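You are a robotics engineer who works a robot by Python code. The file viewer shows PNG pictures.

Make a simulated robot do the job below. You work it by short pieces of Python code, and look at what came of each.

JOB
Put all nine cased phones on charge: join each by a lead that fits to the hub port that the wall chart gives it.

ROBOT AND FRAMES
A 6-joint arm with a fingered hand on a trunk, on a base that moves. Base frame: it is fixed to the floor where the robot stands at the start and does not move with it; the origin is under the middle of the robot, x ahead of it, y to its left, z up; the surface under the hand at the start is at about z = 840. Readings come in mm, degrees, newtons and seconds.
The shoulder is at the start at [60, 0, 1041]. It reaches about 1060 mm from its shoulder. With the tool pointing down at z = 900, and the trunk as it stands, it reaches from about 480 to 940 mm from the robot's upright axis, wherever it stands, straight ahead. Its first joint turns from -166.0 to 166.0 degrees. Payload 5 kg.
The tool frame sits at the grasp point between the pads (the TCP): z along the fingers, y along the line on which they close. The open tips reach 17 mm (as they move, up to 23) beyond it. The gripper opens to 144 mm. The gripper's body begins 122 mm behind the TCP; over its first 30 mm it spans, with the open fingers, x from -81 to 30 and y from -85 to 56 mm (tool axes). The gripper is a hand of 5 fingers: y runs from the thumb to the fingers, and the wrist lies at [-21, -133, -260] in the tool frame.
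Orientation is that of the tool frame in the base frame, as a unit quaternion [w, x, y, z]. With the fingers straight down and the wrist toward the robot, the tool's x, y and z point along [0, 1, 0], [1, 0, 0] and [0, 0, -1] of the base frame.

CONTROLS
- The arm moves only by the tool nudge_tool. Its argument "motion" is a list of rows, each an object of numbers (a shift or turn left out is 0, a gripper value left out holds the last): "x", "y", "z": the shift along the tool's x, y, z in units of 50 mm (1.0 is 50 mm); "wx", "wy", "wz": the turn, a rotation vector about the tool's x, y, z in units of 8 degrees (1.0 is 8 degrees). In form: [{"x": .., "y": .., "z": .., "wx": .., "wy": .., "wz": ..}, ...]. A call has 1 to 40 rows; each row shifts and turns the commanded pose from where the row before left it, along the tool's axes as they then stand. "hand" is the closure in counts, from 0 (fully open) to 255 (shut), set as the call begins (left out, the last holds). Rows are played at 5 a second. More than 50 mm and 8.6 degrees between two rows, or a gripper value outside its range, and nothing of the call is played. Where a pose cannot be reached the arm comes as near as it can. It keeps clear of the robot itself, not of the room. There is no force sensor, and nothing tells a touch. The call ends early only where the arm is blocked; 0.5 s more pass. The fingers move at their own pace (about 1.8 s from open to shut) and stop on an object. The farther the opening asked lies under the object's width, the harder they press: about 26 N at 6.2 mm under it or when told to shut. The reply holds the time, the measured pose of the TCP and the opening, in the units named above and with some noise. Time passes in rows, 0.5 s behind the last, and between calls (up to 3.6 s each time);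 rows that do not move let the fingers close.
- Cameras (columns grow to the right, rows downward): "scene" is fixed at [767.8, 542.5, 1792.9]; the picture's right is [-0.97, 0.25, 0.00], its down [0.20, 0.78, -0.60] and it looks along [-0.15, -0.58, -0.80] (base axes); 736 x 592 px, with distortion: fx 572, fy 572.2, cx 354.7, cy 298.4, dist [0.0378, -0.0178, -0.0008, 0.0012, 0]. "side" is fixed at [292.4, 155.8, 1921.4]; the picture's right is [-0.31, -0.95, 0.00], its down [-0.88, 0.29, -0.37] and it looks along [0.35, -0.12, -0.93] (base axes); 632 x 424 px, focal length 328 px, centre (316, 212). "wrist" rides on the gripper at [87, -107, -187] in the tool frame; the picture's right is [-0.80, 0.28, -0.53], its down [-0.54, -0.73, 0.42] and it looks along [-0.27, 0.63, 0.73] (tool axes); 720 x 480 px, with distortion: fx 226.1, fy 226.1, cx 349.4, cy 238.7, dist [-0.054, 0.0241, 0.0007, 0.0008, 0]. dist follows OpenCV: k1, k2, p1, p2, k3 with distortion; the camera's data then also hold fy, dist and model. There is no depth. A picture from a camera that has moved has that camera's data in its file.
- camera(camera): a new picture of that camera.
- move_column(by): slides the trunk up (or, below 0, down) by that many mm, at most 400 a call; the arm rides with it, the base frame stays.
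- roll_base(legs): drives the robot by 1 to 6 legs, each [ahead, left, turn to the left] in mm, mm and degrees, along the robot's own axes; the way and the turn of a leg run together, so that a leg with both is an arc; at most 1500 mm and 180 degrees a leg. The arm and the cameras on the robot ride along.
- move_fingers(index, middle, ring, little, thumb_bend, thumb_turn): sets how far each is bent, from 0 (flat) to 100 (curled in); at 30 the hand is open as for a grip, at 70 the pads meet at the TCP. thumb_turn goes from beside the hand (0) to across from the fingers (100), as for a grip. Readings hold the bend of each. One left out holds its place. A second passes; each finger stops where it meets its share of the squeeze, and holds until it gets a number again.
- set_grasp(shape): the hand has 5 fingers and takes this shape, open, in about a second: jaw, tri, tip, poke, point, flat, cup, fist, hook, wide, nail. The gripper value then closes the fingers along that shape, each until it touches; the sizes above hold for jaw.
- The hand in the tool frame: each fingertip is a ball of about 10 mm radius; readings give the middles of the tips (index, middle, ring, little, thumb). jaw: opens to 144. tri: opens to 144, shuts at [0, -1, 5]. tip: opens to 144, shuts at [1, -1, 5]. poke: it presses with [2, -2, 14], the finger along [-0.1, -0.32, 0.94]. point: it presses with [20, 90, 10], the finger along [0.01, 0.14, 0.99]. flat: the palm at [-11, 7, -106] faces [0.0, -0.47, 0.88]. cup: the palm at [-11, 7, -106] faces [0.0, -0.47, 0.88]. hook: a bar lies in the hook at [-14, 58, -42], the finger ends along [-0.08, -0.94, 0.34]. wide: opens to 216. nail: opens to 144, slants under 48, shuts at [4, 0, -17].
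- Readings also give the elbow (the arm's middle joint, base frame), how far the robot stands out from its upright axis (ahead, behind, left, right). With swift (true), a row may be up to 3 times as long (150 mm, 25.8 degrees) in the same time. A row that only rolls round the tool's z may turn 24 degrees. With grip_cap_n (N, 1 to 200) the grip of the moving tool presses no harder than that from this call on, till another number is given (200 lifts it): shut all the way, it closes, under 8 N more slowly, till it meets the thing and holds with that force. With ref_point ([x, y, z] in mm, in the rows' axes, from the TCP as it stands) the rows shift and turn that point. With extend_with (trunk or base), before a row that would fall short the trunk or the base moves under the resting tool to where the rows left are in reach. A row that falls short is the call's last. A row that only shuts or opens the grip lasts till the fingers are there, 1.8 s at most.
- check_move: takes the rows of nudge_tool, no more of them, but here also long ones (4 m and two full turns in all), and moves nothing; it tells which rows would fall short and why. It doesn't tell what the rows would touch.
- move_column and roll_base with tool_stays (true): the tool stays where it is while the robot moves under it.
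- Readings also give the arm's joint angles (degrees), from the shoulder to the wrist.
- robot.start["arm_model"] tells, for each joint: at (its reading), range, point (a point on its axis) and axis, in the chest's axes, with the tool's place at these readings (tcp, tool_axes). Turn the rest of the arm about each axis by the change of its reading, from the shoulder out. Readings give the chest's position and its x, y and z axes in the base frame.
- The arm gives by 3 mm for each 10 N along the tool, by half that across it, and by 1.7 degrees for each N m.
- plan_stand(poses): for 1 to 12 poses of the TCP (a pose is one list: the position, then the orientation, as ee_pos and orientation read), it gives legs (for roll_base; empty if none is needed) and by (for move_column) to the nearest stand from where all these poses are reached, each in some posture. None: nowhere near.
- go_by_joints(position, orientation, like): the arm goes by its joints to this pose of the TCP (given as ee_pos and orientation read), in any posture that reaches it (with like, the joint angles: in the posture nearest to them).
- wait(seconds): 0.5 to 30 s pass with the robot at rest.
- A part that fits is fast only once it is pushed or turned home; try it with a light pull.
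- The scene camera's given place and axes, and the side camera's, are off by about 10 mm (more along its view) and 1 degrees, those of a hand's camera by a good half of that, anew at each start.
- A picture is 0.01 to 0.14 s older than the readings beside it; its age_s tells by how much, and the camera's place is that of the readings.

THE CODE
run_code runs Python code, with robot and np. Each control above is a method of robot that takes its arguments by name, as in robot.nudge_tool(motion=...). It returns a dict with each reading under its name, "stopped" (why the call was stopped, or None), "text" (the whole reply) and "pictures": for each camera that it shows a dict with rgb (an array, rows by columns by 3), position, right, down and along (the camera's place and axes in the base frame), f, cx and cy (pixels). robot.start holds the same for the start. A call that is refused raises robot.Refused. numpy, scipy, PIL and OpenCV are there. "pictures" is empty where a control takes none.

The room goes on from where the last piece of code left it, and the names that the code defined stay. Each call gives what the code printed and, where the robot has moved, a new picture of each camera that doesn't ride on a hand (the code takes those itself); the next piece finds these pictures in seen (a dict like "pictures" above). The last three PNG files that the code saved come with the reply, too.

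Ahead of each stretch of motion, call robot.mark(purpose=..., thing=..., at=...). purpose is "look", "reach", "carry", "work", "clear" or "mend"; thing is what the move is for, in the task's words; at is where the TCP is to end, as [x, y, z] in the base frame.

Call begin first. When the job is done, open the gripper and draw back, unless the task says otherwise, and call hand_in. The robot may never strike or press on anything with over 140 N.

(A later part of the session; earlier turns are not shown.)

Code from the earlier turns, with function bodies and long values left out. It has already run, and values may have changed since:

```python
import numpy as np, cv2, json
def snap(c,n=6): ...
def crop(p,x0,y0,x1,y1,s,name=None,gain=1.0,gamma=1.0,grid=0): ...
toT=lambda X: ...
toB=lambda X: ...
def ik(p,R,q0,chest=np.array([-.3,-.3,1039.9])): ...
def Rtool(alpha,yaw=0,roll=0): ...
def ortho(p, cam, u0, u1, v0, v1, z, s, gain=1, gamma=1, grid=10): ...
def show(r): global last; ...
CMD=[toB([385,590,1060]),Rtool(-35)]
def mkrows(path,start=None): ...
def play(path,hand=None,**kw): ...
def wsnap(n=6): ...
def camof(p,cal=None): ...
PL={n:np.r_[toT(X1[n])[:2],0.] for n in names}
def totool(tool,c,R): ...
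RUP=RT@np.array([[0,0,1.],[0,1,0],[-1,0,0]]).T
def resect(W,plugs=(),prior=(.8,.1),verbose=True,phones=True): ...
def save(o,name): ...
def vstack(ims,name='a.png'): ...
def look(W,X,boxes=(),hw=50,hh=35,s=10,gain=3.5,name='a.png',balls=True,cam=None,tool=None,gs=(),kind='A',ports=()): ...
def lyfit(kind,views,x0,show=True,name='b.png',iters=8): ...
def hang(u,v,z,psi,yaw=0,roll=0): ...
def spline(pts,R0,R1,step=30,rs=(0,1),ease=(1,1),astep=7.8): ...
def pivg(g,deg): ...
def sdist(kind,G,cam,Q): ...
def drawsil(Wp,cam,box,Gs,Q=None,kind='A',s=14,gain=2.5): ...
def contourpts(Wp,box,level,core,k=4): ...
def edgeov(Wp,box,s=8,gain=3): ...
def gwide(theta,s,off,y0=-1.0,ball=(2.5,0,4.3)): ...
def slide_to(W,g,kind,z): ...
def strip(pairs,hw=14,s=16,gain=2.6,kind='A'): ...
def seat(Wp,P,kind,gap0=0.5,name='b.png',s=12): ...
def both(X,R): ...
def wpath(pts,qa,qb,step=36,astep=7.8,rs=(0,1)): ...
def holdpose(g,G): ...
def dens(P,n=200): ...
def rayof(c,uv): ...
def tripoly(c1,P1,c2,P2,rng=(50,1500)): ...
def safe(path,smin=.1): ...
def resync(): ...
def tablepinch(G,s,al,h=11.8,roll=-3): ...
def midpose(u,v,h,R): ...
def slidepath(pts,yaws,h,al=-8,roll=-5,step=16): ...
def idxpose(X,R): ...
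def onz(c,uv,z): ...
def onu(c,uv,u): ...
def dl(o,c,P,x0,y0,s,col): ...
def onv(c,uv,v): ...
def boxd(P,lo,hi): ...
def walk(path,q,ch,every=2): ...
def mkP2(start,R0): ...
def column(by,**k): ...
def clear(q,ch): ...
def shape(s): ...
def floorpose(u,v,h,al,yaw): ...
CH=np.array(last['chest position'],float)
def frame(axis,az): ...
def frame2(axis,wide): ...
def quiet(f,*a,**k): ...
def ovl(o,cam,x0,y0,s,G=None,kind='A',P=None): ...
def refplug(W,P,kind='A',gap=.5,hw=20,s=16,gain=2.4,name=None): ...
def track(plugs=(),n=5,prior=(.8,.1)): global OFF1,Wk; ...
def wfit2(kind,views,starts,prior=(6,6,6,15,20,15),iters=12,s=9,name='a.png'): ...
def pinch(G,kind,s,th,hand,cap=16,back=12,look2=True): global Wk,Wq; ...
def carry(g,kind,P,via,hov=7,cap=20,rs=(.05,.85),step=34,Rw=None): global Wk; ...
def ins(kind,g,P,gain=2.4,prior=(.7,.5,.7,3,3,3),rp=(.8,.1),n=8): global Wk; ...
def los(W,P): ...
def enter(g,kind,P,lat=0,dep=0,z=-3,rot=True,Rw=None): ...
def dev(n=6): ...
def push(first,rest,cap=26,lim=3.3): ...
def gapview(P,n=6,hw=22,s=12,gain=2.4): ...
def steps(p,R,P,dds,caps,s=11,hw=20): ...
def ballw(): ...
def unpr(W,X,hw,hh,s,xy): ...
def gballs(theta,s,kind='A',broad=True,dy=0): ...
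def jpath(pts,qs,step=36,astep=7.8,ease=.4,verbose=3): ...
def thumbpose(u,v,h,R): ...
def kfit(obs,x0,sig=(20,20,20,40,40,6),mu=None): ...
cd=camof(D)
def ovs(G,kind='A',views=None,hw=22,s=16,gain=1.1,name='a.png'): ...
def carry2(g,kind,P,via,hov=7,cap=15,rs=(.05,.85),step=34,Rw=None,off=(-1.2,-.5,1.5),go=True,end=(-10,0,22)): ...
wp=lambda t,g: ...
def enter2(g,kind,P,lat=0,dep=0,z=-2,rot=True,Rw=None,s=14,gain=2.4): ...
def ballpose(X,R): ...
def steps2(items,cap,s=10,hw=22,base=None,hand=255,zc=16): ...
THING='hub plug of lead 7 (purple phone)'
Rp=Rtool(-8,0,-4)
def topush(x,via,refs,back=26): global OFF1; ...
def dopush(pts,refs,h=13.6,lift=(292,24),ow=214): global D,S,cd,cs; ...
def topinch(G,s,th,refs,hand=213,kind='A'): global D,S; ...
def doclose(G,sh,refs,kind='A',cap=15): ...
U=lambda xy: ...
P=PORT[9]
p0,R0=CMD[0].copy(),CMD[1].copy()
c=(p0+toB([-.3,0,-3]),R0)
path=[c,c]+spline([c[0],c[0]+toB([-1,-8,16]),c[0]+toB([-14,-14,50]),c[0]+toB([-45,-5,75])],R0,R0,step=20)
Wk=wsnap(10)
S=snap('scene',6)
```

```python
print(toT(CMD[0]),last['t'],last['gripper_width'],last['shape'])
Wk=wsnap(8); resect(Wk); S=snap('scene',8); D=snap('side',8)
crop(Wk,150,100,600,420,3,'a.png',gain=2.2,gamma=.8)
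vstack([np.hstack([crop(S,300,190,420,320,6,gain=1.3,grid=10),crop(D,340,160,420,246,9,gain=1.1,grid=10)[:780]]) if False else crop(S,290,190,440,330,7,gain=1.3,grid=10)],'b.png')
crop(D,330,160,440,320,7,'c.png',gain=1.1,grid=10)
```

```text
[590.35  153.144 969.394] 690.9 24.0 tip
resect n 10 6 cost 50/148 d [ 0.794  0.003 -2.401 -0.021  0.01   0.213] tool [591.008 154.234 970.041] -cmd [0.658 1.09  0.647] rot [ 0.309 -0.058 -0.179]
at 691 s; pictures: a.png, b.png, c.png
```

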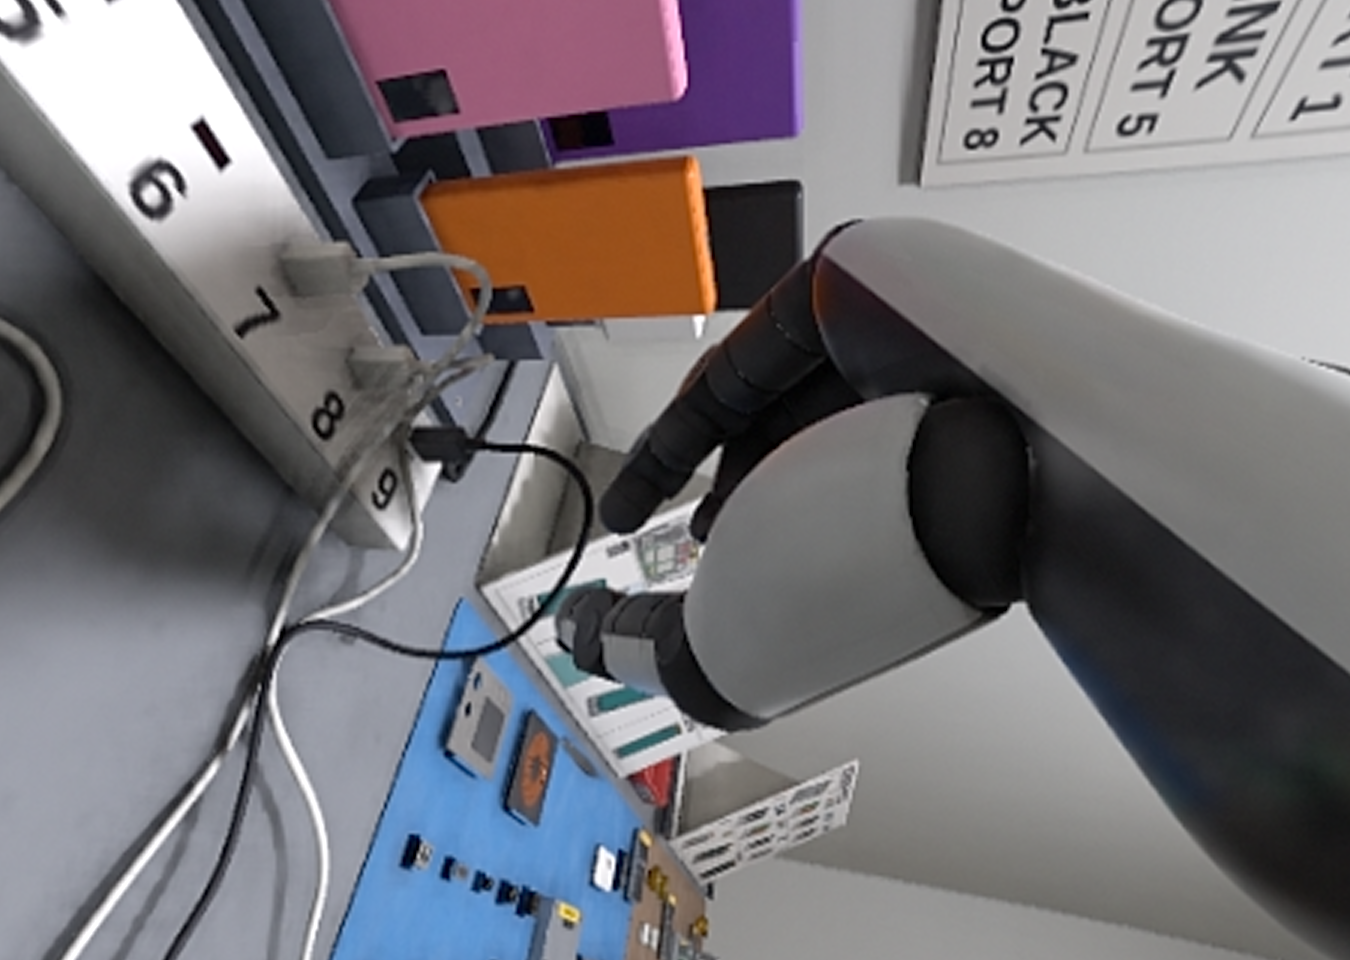

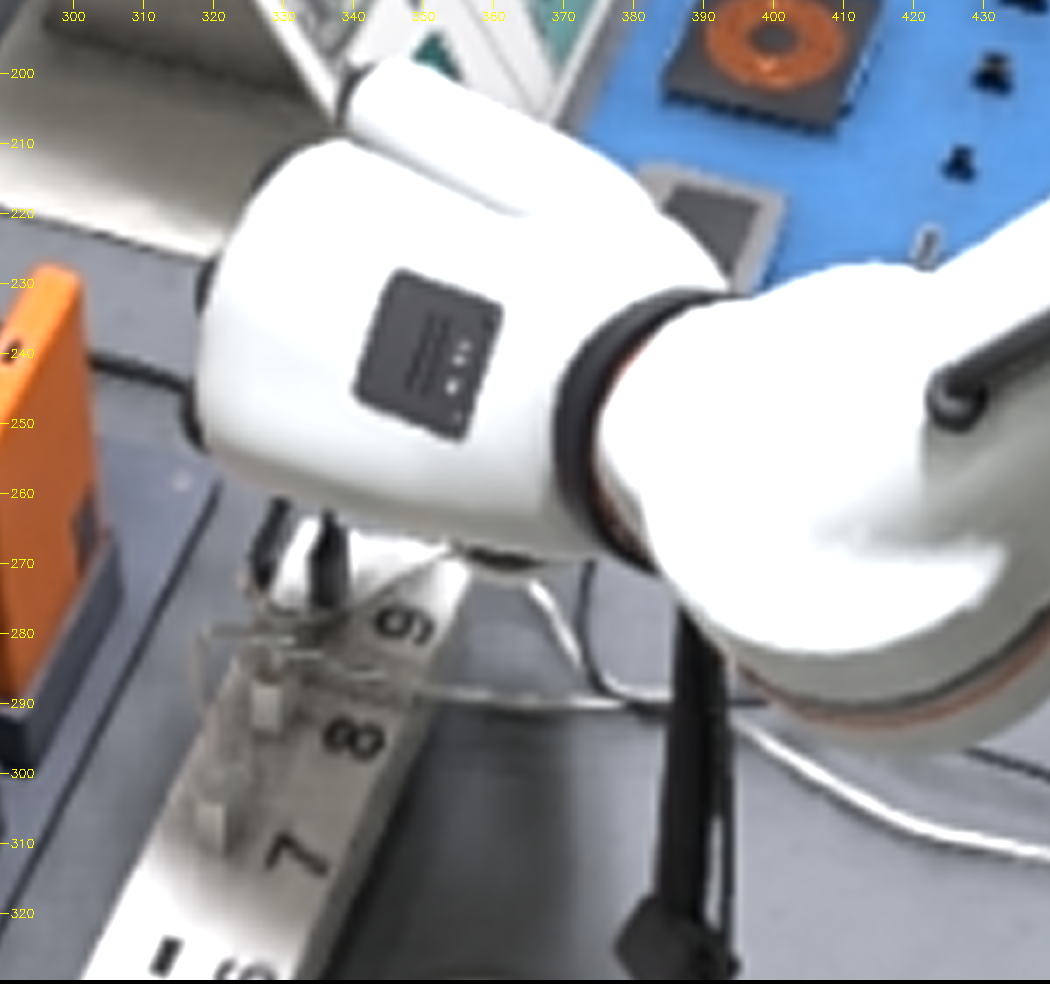

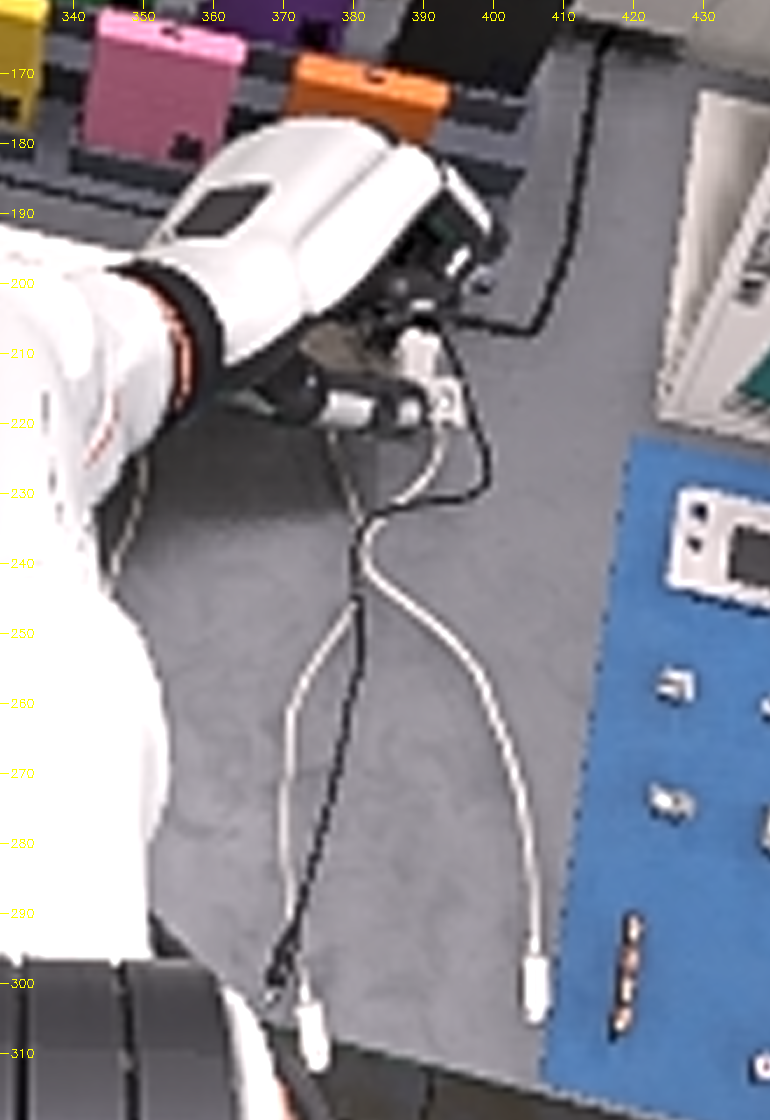

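```python
Wk=wsnap(16); quiet(resect,Wk); S=snap('scene',16); cs=camof(S)
a=crop(Wk,240,200,330,320,9,gain=2.6,gamma=.8,grid=10)
b=crop(S,310,255,390,305,10,gain=1.7,grid=5)
save(a,'a.png'); save(b,'b.png')
print(toT(Wk['camr'].pos))
```

```text
[ 481.231  352.105 1034.513]
at 691 s; pictures: a.png, b.png
```

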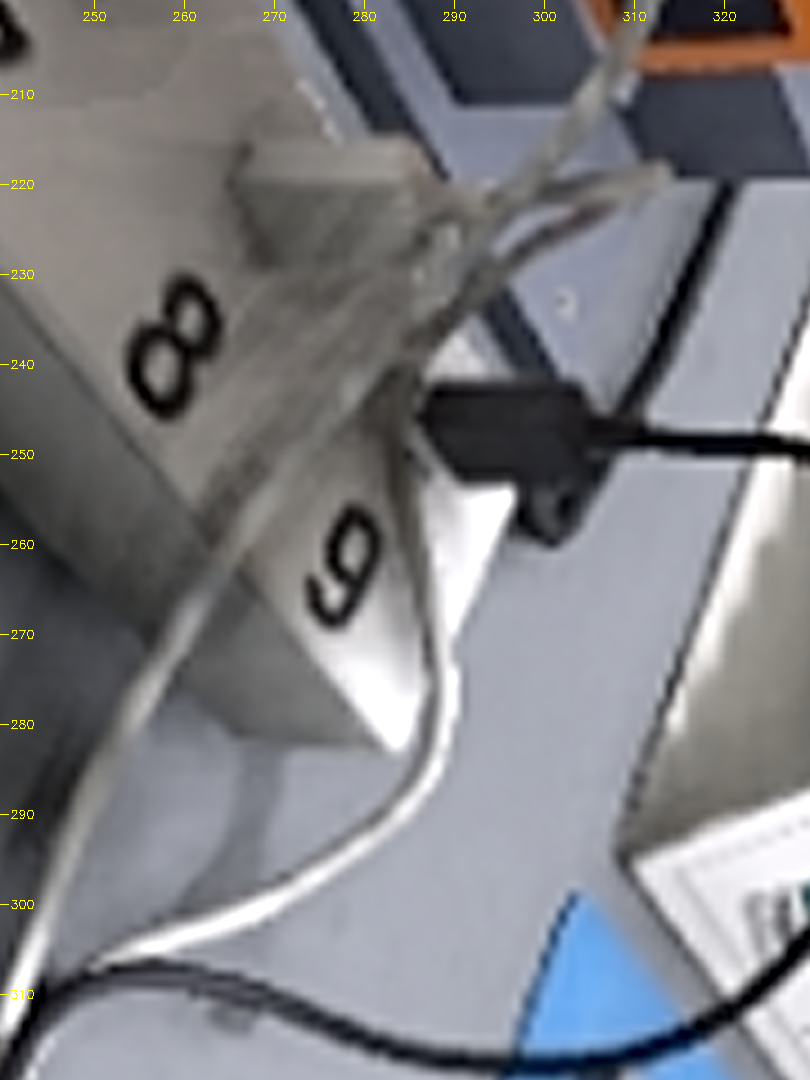

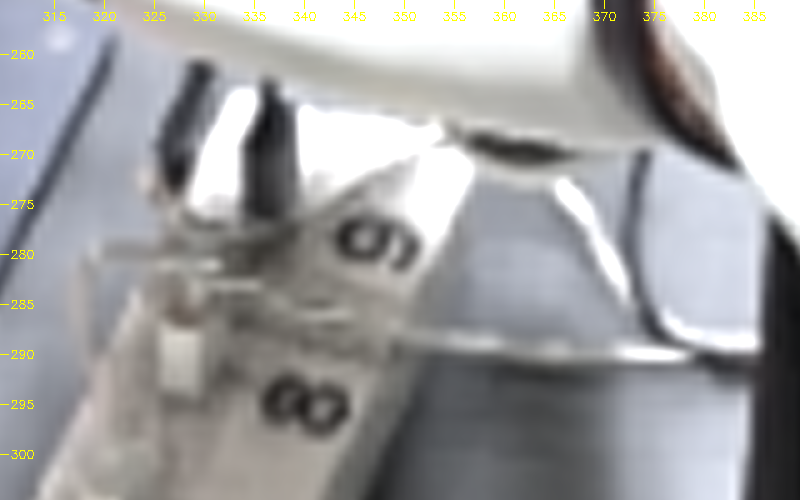

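```python
def epimatch(c1,pts1,c2,poly2,rng=(120,420)):
    poly2=np.array(poly2,float); tt=np.linspace(0,len(poly2)-1,200); Q=np.c_[np.interp(tt,range(len(poly2)),poly2[:,0]),np.interp(tt,range(len(poly2)),poly2[:,1])]
    for uv in pts1:
        d=np.ravel(rayof(c1,uv)); d=d/np.linalg.norm(d); r=np.linspace(*rng,600); X=c1.pos+r[:,None]*d; U2=c2.proj(X)
        dd=np.linalg.norm(U2[:,None]-Q[None],axis=2).min(1); i=dd.argmin(); ok=r[dd<dd[i]+.5]
        print(uv,toT(X[i]).round(0),'err %.1f'%dd[i],'span %.0f'%(ok.max()-ok.min()))
c=Wk['camr']
epimatch(c,[(313,219),(305,223),(296,229),(290,235),(286,240)],cs,[(324.5,271.5),(325,274),(327,277),(330,278.3),(334,278.6),(338,277.5)])
epimatch(c,[(284,250),(286,260),(288,270),(288.5,278)],cs,[(338,277.5),(341,275.5),(345,273),(349,270.5),(353,268.7)])
```

```text
(313, 219) [624. 216. 935.] err 0.0 span 38
(305, 223) [649. 187. 906.] err 0.0 span 36
(296, 229) [656. 168. 883.] err 0.0 span 42
(290, 235) [666. 146. 859.] err 0.0 span 61
(286, 240) [635. 172. 879.] err 0.0 span 7
(284, 250) [629. 160. 873.] err 0.0 span 5
(286, 260) [622. 148. 873.] err 0.0 span 6
(288, 270) [614. 137. 874.] err 0.0 span 6
(288.5, 278) [608. 129. 874.] err 0.4 span 10
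at 691 s; pictures: none, as the robot has not moved
```

```python
for n in ('A6','C6','C5','A5'):
    x=lyfit(n[0],[(S,cs)],PL[n],show=False); print(n,PL[n]); PL[n+'n']=x
THING='hub plug of lead 6 (orange phone)'
x=PL['A6']; OFF1=np.array([-.9,-1.0,.6])
e=midpose(x[0]+26,x[1]+1.0,21,Rp)
qs0=ik(CMD[0],CMD[1],np.array(last['joint angles'],float),CH)[0]
qe=ik(e[0],Rp,np.array([40,30,0,117,-124,-64,68.]),CH)[0]; print(qe.round())
pts=[CMD[0],toB([530,200,975]),toB([440,265,930]),e[0]+toB([10,0,22]),e[0]]
qs=[qs0[4:],[-114,22,66],[-122,-35,66],qe[4:]+[0,3,0],qe[4:]]
path,QQ=jpath(pts,qs,verbose=3)
r=robot.check_move(motion=mkrows(path)); print(r['text'][:60])
```

```text
lyfit A [348.901 289.212  -1.483] sd [0.05  0.031 0.199] cost 1.50
A6 [348.987 289.58    1.053]
lyfit C [348.85  257.631   0.507] sd [0.071 0.032 0.283] cost 1.63
C6 [349.243 257.466   0.68 ]
lyfit C [351.855 319.607  -2.499] sd [0.082 0.035 0.25 ] cost 1.62
C5 [351.582 319.725  -1.415]
lyfit A [353.494 351.471  -2.395] sd [0.056 0.042 0.223] cost 1.50
A5 [353.049 351.717  -1.48 ]
[  40.   29.    0.  119. -122.  -61.   70.]
   0 [581. 160. 972.] [  22.   24.  119. -111.   46.   67.] z [ 0.06 -0.68 -0.73] {'ph': 54}
   3 [545. 189. 976.] [  24.   15.  128. -113.   30.   66.] z [ 0.15 -0.62 -0.77] {}
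   6 [504. 220. 967.] [  29.    8.  134. -117.    6.   66.] z [ 0.22 -0.49 -0.84] {}
   9 [467. 247. 947.] [  35.    8.  133. -121.  -20.   66.] z [ 0.21 -0.35 -0.91] {}
   12 [424. 275. 920.] [  38.   15.  128. -122.  -42.   67.] z [ 0.1  -0.2  -0.97] {'slab': 64}
   15 [384. 293. 884.] [  39.   25.  121. -122.  -59.   70.] z [-0.09 -0.09 -0.99] {'slab': 28}
   16 [377. 293. 866.] [  40.   29.  119. -122.  -61.   70.] z [-0.14 -0.07 -0.99] {'slab': 11}
   n 17 J3 max 134 min {'slab': 11, 'hub': 88, 'ph': 54, 'ph2': 108, 'cords': 93}
every row is in reach
fingertips at the last pose, as now be
at 691 s; pictures: scene, side
```

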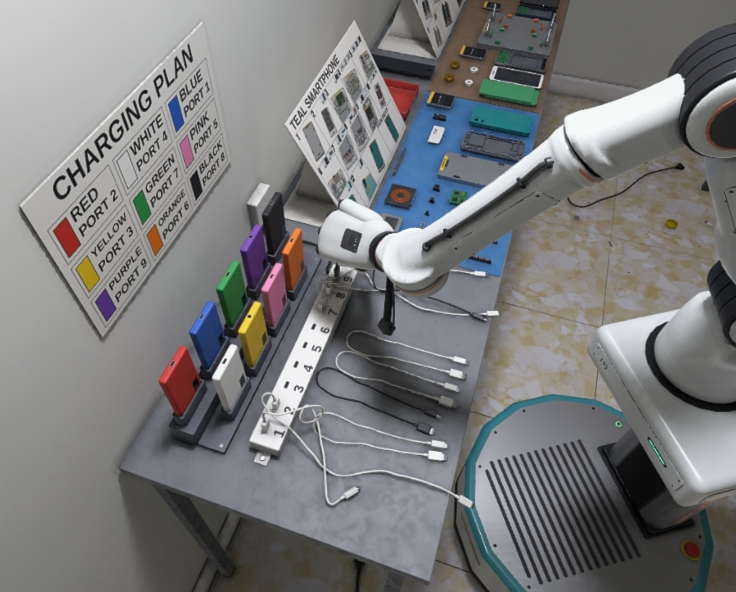

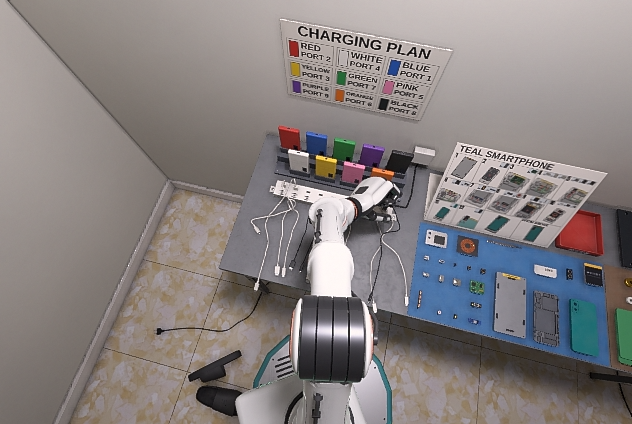

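```python
robot.mark(purpose='reach',thing=THING,at=list(e[0]))
play(path+[path[-1]],hand=246)
track(plugs=['A5','A6'],n=6)
def dopush2(x,refs,veer=3,ow=214,h=13.4):
    global S,cs,D,cd
    u0,v0=x[0]+26,x[1]+.5; ve=v0+veer
    pts=[(u0,v0),(u0-14,v0),(335,v0+veer*.4),(318,v0+veer*.8),(310,ve)] if u0-14>343 else [(u0,v0),(318,v0+veer*.8),(310,ve)]
    path=[midpose(u0,v0,17,Rp),midpose(u0,v0,h,Rp)]+slidepath(pts,[0]*len(pts),h,roll=-4,step=14)
    path+=[midpose(u,ve,hh,Rp) for u,hh in ((305,12.9),(301,12.1),(297.8,10.6))]
    robot.mark(purpose='work',thing=THING,at=list(path[-1][0]))
    play(safe(path),hand=246)
    R1=Rtool(-16,0,0); e=midpose(304,ve,24,R1)
    robot.mark(purpose='reach',thing=THING,at=list(e[0]))
    path=spline([CMD[0],CMD[0]+toB([1.5,0,6]),e[0]],CMD[1],R1,step=10,rs=(.2,1))
    play(safe(path+[path[-1]]),hand=ow)
    track(plugs=refs,n=8); S=snap('scene',8); cs=camof(S); D=snap('side',8); cd=camof(D)
    G=hang(288.5,ve-1,837,17); ovs(G)
    look(Wk,toB([290,ve,835]),hw=45,hh=35,s=9,gain=2.2,gs=[totool(Wk['tool'],*G)],tool=Wk['tool'],cam=Wk['camr'],name='b.png')
    return toB([290,ve,835])
X=dopush2(PL['A6'],['A5'])
```

```text
t 694.7 T [377.765 293.699 865.9  ] alpha -8.2 y [ 0.003  0.997 -0.071] w 2.3 stop None q [39.2, 29.0, 0.0, 119.3, -121.6, -60.5, 70.3] chest [50.7, 202.1, 1169.6]
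   n 18 cmd [377.051 292.904 866.003] meas-cmd [ 0.714  0.795 -0.103] rot [-0.091  0.124 -0.173] tips [1.8, 12.9, 5.9] [0.2, -13.9, 5.1]
resect n 18 4 cost 23/140 d [-0.083  0.709 -0.114  0.131  0.043 -0.115] tool [376.629 292.32  865.878] -cmd [-0.422 -0.584 -0.125] rot [-0.16   0.038  0.051]
   rows 11 jstep 2 smin 0.38 [  40.   23.  119. -121.  -60.   61.] [  40.   30.  133. -119.  -54.   69.] cam z 1061
t 697.4 T [298.322 295.559 856.9  ] alpha -8.2 y [ 0.003  0.998 -0.069] w 5.7 stop None q [40.4, 23.1, 0.0, 132.8, -119.3, -54.8, 61.0] chest [50.0, 202.6, 1169.6]
   n 11 cmd [299.385 294.988 856.327] meas-cmd [-1.062  0.571  0.573] rot [ 0.018  0.156 -0.182] tips [1.8, 12.9, 5.9] [0.2, -14.5, 3.3]
   rows 3 jstep 8 smin 0.40 [  41.   25.  125. -120.  -67.   65.] [  42.   28.  130. -120.  -59.   72.] cam z 1068
t 698.4 T [306.288 295.947 871.3  ] alpha -16.1 y [-0.005  1.    -0.003] w 23.4 stop None q [41.8, 28.0, 0.0, 124.8, -120.3, -67.2, 72.3] chest [50.1, 202.5, 1169.6]
   n 3 cmd [306.225 294.664 869.601] meas-cmd [0.063 1.283 1.699] rot [-0.164  0.127  0.289] tips [1.4, 20.9, 6.0] [-0.7, -22.6, 4.7]
resect n 17 2 cost 15/45 d [-0.599  1.881 -0.166  0.065 -0.043  0.167] tool [306.183 292.137 869.117] -cmd [-0.042 -2.527 -0.485] rot [-0.19   0.187  0.227]
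at 698 s; pictures: scene, side, a.png, b.png
```

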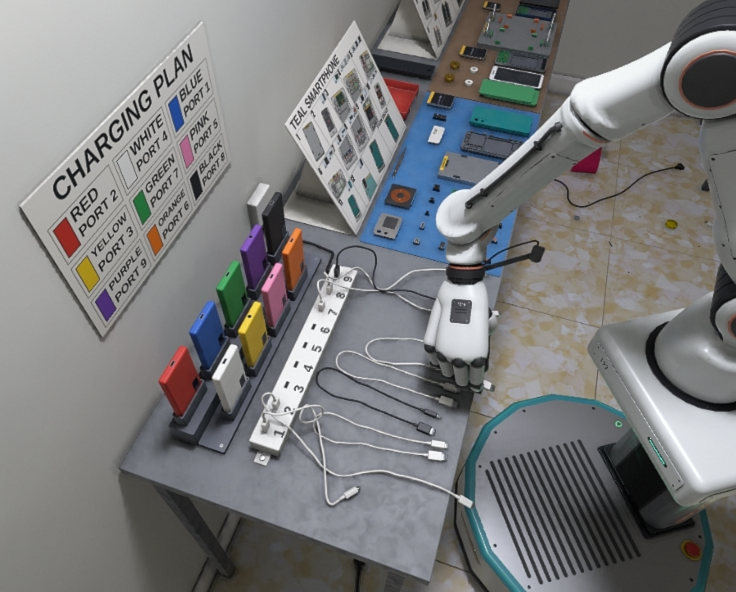

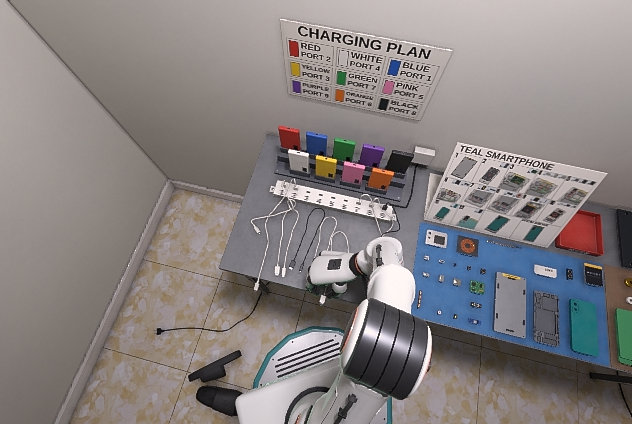

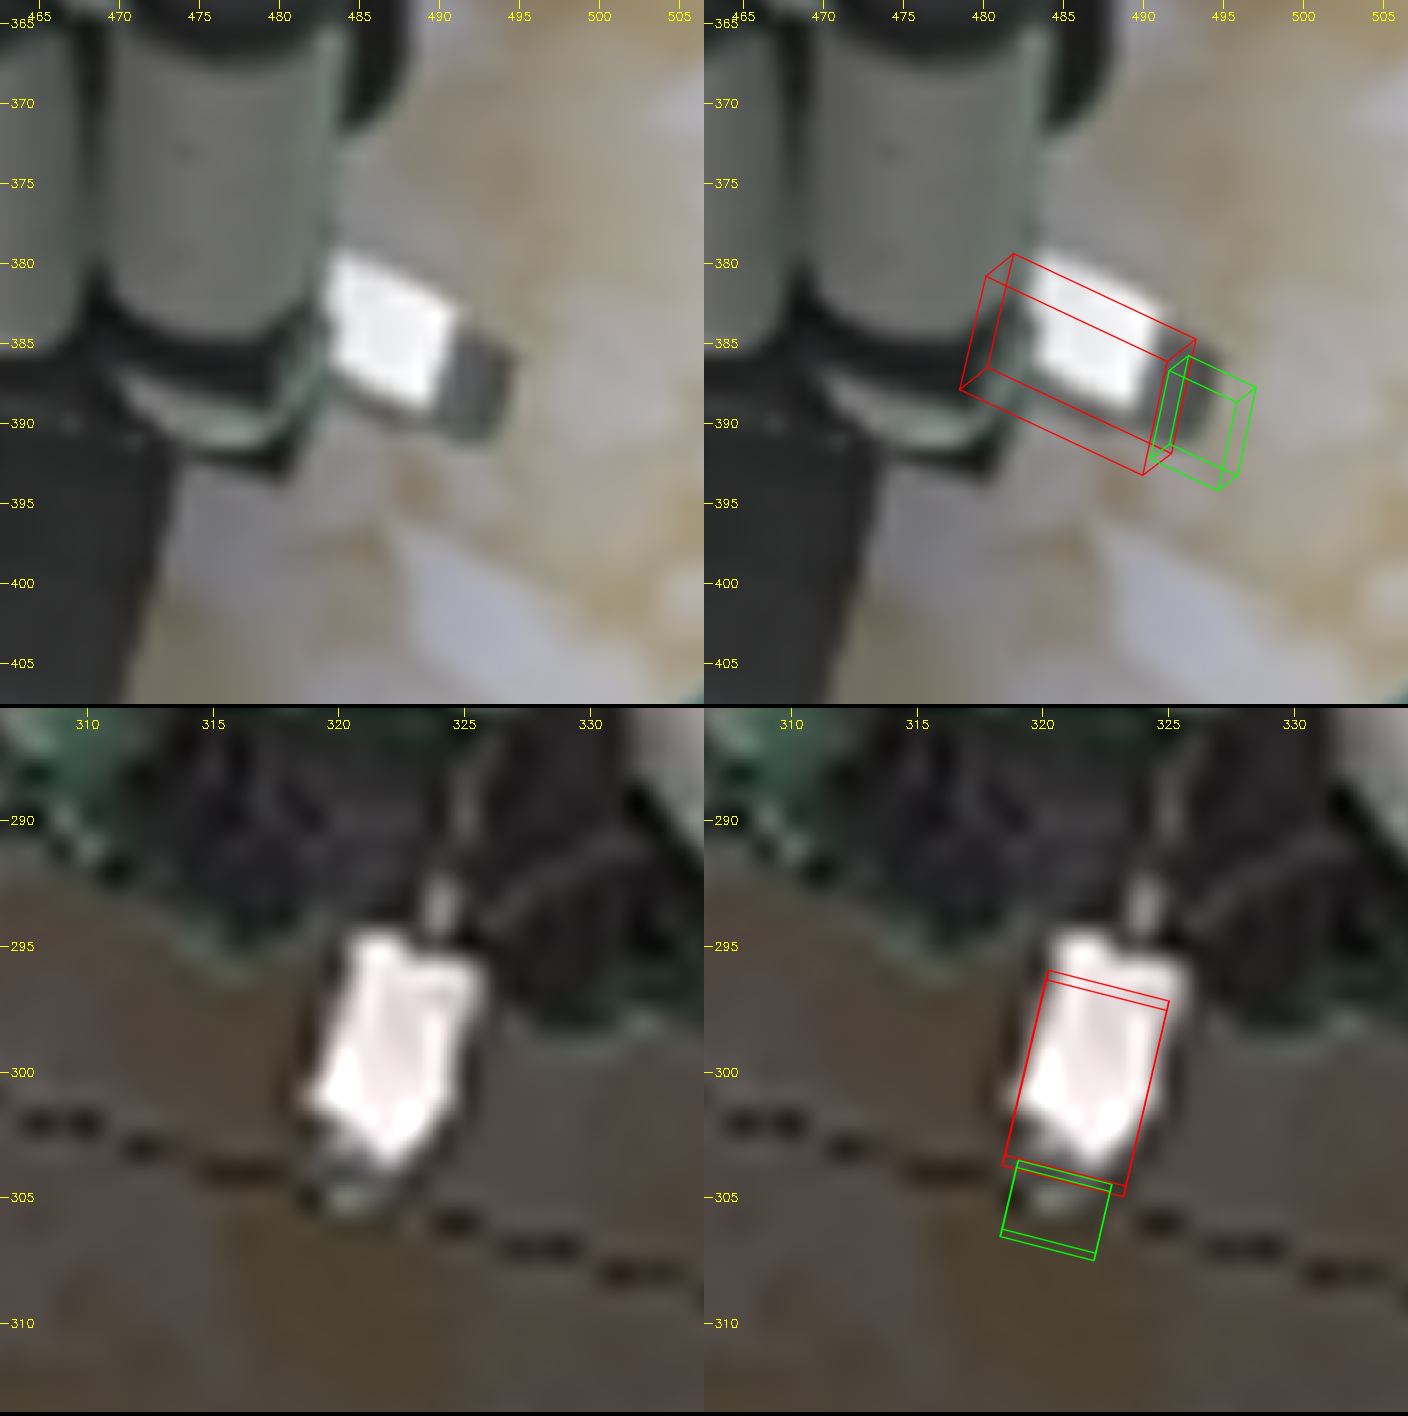

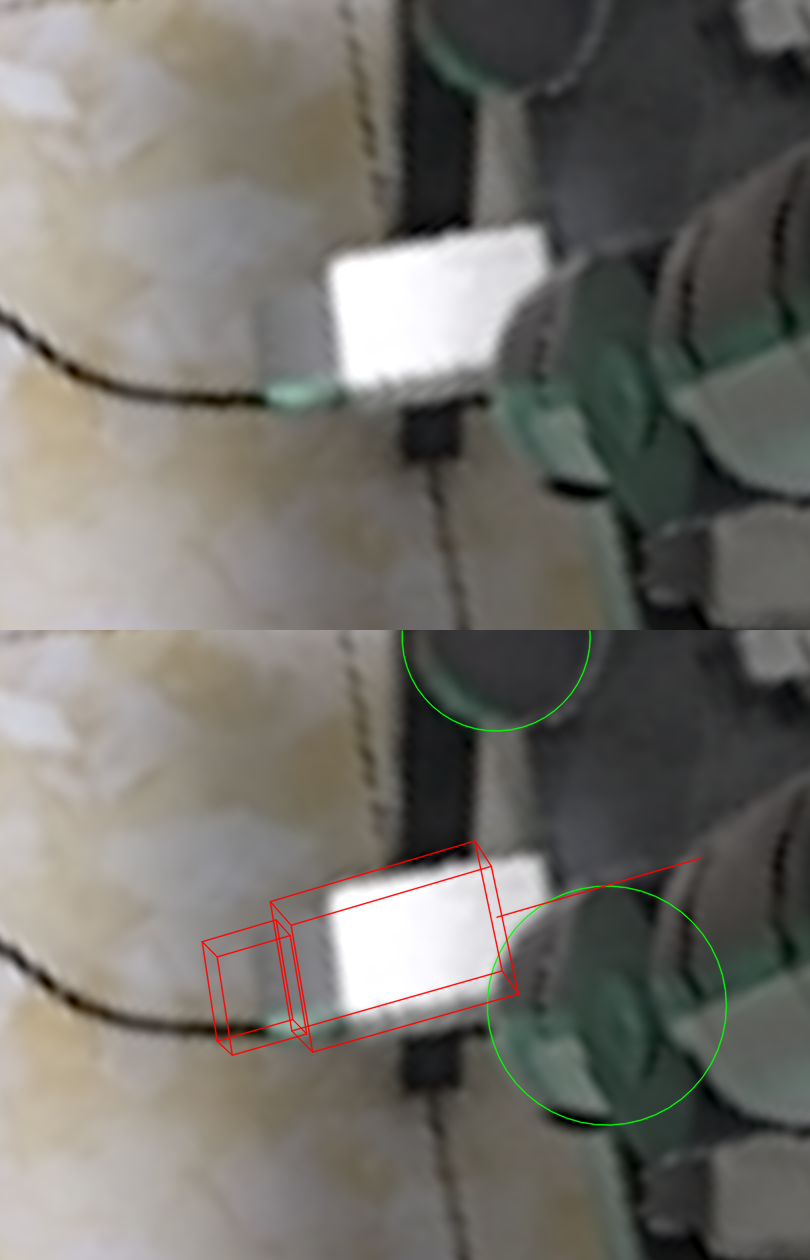

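```python
quiet(resect,Wk,plugs=()); OFF1=toT(Wk['tool'][0]-CMD[0]); print(OFF1)
c=Wk['camr']; U=lambda xy:np.ravel(unpr(Wk,X,45,35,9,xy))
x=kfit([(c,U((328,263)),(-11.5,7.4,3.3)),(c,U((345,388)),(-11.5,-7.4,3.3)),(c,U((542,225)),(11.5,7.4,3.3)),(c,U((253,290)),(-20.6,6.0,2.3)),(c,U((268,405)),(-20.6,-6.0,-1.5)),
 (cs,(495.0,385.8),(-20.6,-6.0,2.3)),(cs,(493.0,391.6),(-20.6,6.0,-2.3)),(cs,(491.3,382.5),(-11.5,-7.4,3.3)),(cs,(489.3,389.2),(-11.5,7.4,3.3))],[294,290,841,7,0,0],sig=(20,20,20,3,40,3))
G=hang(*x); print('rear',toT(G[0]+G[1][:,0]*12))
```

```text
[ 0.013 -2.173  0.655]
kfit [293.8 290.1 839.    8.1  -3.3   0.8] res [ 0.1  0.  -0.  -0.3 -0.6 -0.  -0.2 -0.   0.  -0.1 -0.  -0.5 -0.3  0.  -0.5  0.  -0.4 -0.2]
rear [305.704 289.392 840.665]
at 698 s; pictures: none, as the robot has not moved
```

```python
W1=Wk; OFF1=np.array([-.7,-1.4,.6])
G=hang(293.8,290.0,840.1,8.5,-2.5,0)
topinch(G,13.5,56,['A5'])
```

```text
[298.812 292.213 843.71 ] [[-0.9   0.04  0.43]
 [ 0.04  1.    0.  ]
 [-0.43  0.02 -0.9 ]]
  min {'slab': -3, 'leg': 257, 'slip': 819, 'hub': 176, 'ph': 221, 'wall': 366, 'ph2': 269, 'cords': 134, 'base': 532, 'floor': 852}
   rows 5 jstep 5 smin 0.43 [  42.   31.  118. -121.  -72.   74.] [  43.   37.  123. -120.  -68.   81.] cam z 1050
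t 699.9 T [298.82  291.475 844.2  ] alpha -25.4 y [0.04  0.999 0.001] w 23.7 stop None q [42.5, 37.0, 0.0, 118.7, -120.9, -71.9, 80.5] chest [50.2, 202.5, 1169.6]
   n 5 cmd [298.812 292.213 843.71 ] meas-cmd [ 0.008 -0.738  0.49 ] rot [ 0.04  -0.04   0.181] tips [-0.3, 21.0, 6.1] [-0.7, -22.6, 4.7]
resect n 17 1 cost 14/43 d [-0.979  0.384  0.227 -0.003  0.096  0.071] tool [296.489 289.949 844.686] -cmd [-2.322 -2.264  0.976] rot [0.035 0.079 0.105]
ball mid in plug [-0.  -0.9  0.6]
at 700 s; pictures: scene, side, b.png, a.png
```

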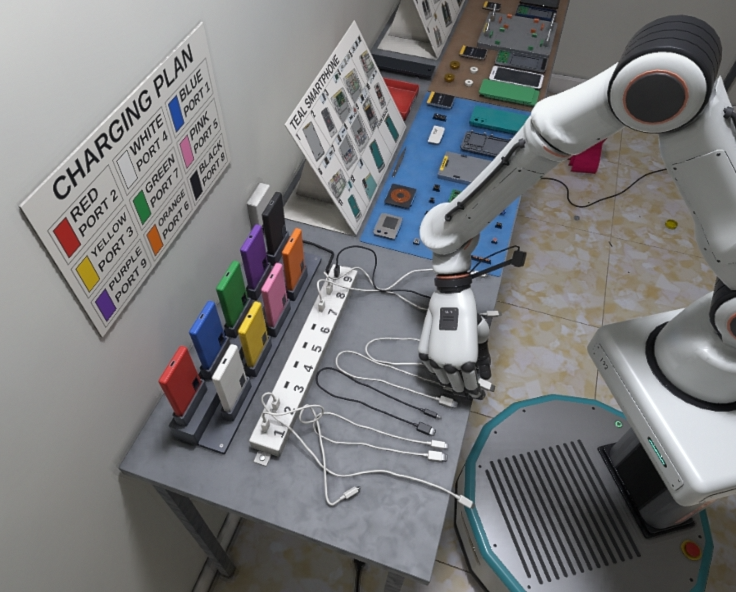

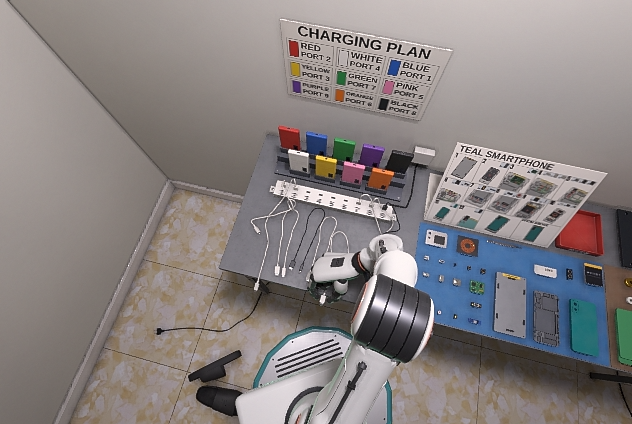

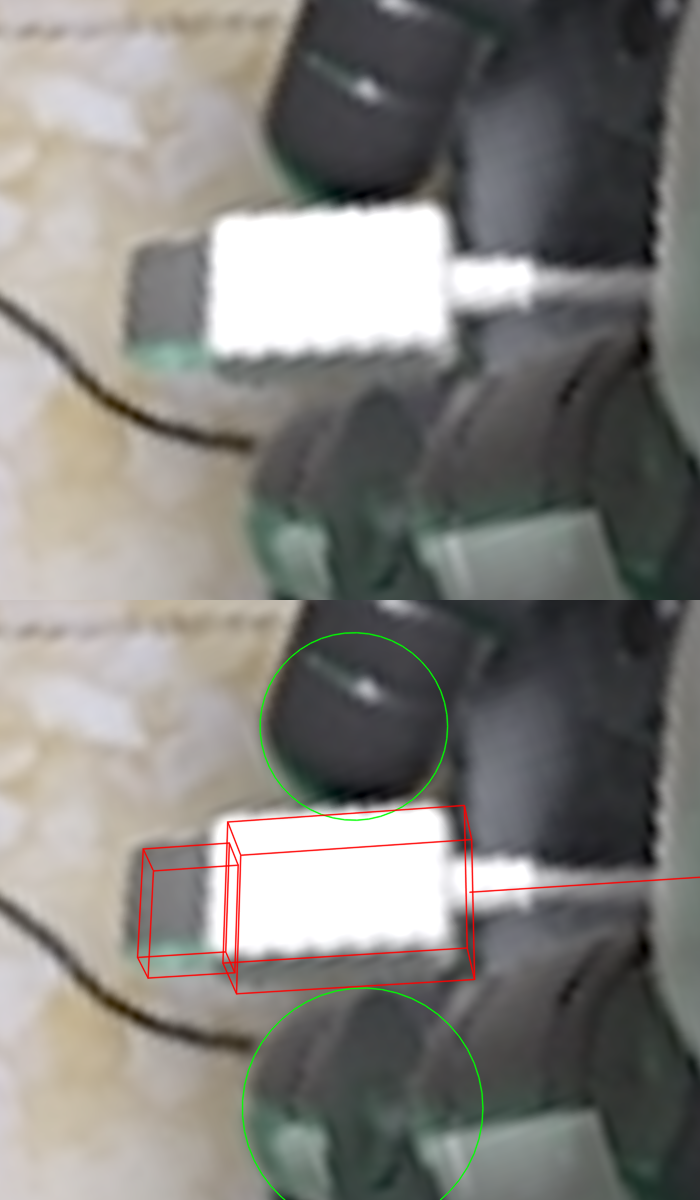

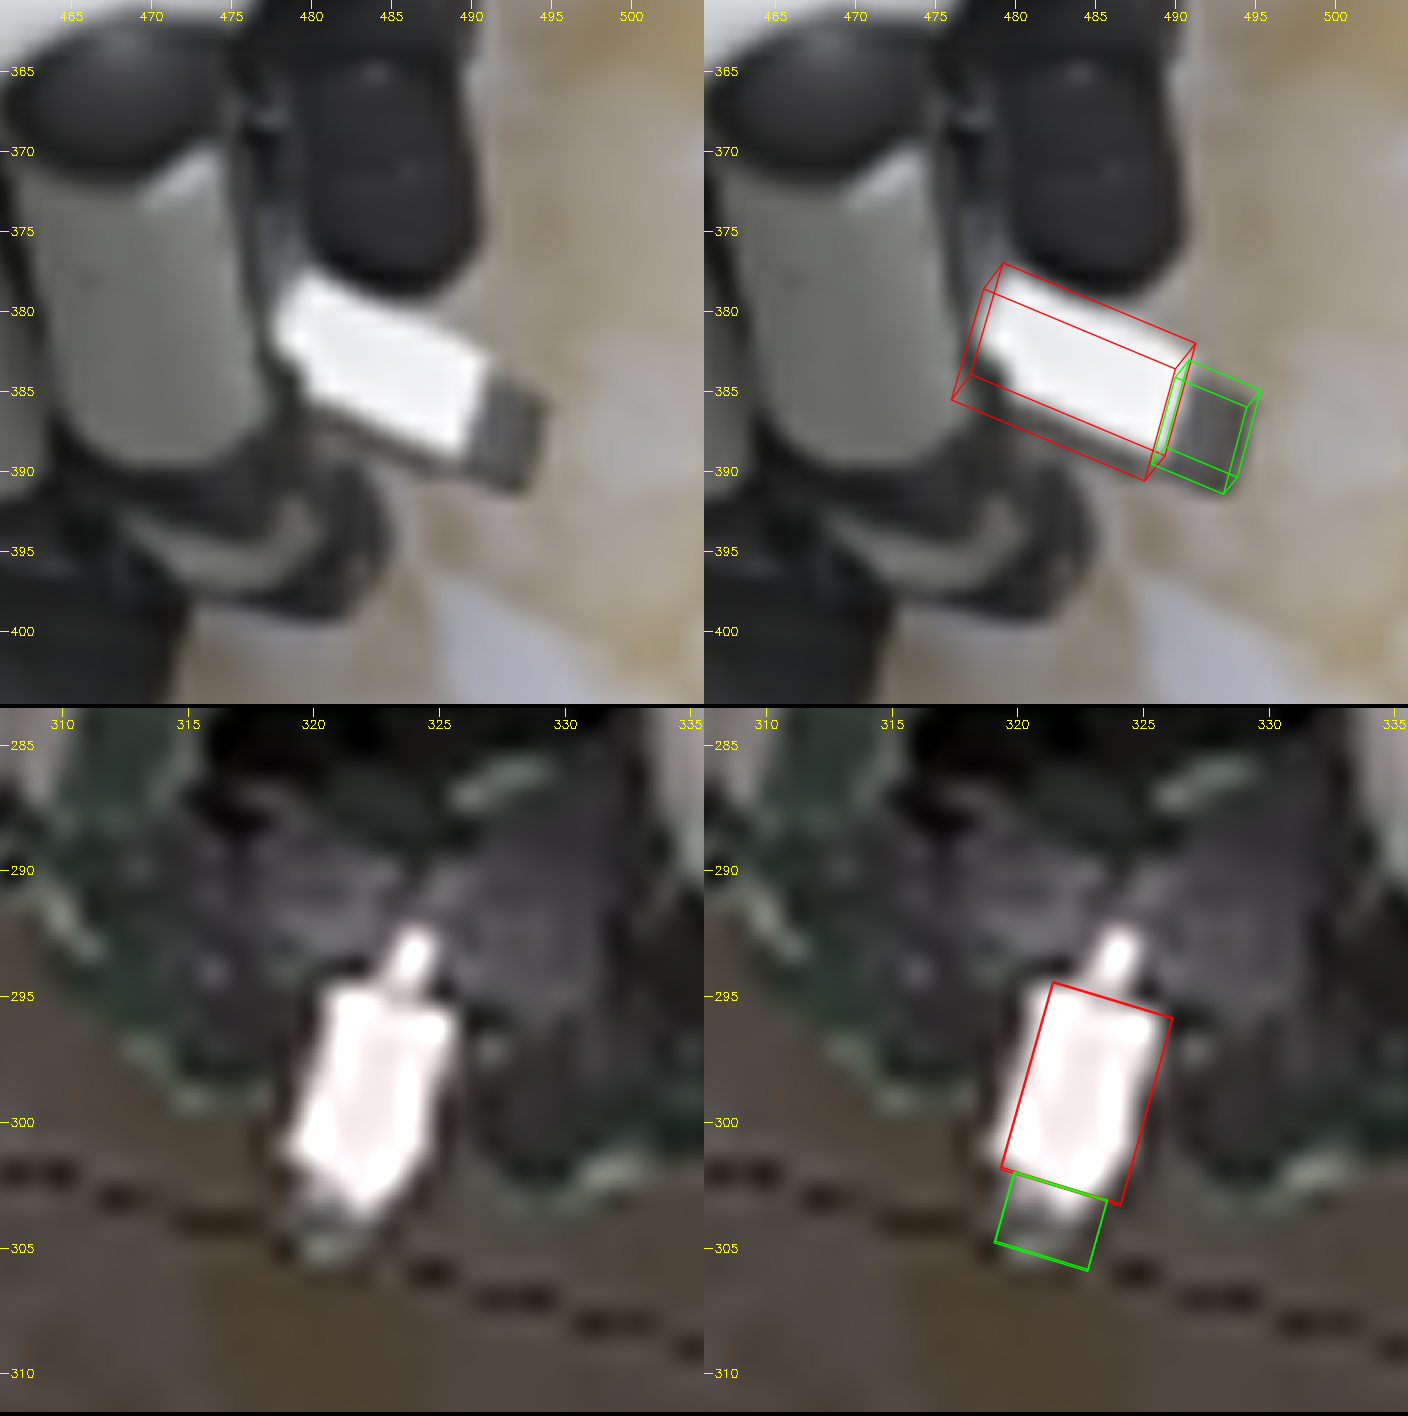

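```python
import inspect
S=snap('scene',8); cs=camof(S); D=snap('side',8); cd=camof(D)
save(ortho(S,cs,250,860,0,680,843,1.6,grid=50),'a.png')
Wk=wsnap(6); resect(Wk)
save(Wk['rgb'],'c.png')
look(Wk,G[0],hw=35,hh=30,s=10,gain=2.4,gs=[totool(Wk['tool'],*G)],tool=Wk['tool'],cam=Wk['camr'],name='b.png')
print(last['text'])
```

```text
resect n 17 1 cost 11/43 d [-0.011 -0.364  0.331 -0.018  0.065  0.012] tool [297.144 290.741 845.166] -cmd [-1.668 -1.471  1.456] rot [0.015 0.061 0.168]
t: 699.9
ee_pos: [409.2, 82.5, 844.2]
orientation: [-0.21, 0.295, 0.93, 0.067]
gripper_width: 23.7
shape: tip
bend: [63.0, 93.0, 95.0, 96.0, 63.0, 100.0]
fingertips: [[-0.3, 21.0, 6.1], [-13.1, -4.5, -67.4], [-35.0, -10.0, -79.2], [-52.0, -12.1, -87.8], [-0.7, -22.6, 4.7]]
joint angles: [42.5, 37.0, 0.0, 118.7, -120.9, -71.9, 80.5]
elbow: [289.9, 34.9, 1428.2]
joints allow a turn about the tool's z of: [70.0, -150.0]
trunk travel left (down, up): [-580.0, 10.0]
robot x, y, heading: [48.6, 202.5, -0.5]
stands out: [487.0, 319.0, 319.0, 365.0]
chest position: [50.2, 202.5, 1169.6]
chest axes: [[1.0, -0.0015, -0.0007], [0.0015, 1.0, 0.0004], [0.0007, -0.0004, 1.0]]
at 700 s; pictures: a.png, c.png, b.png
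```

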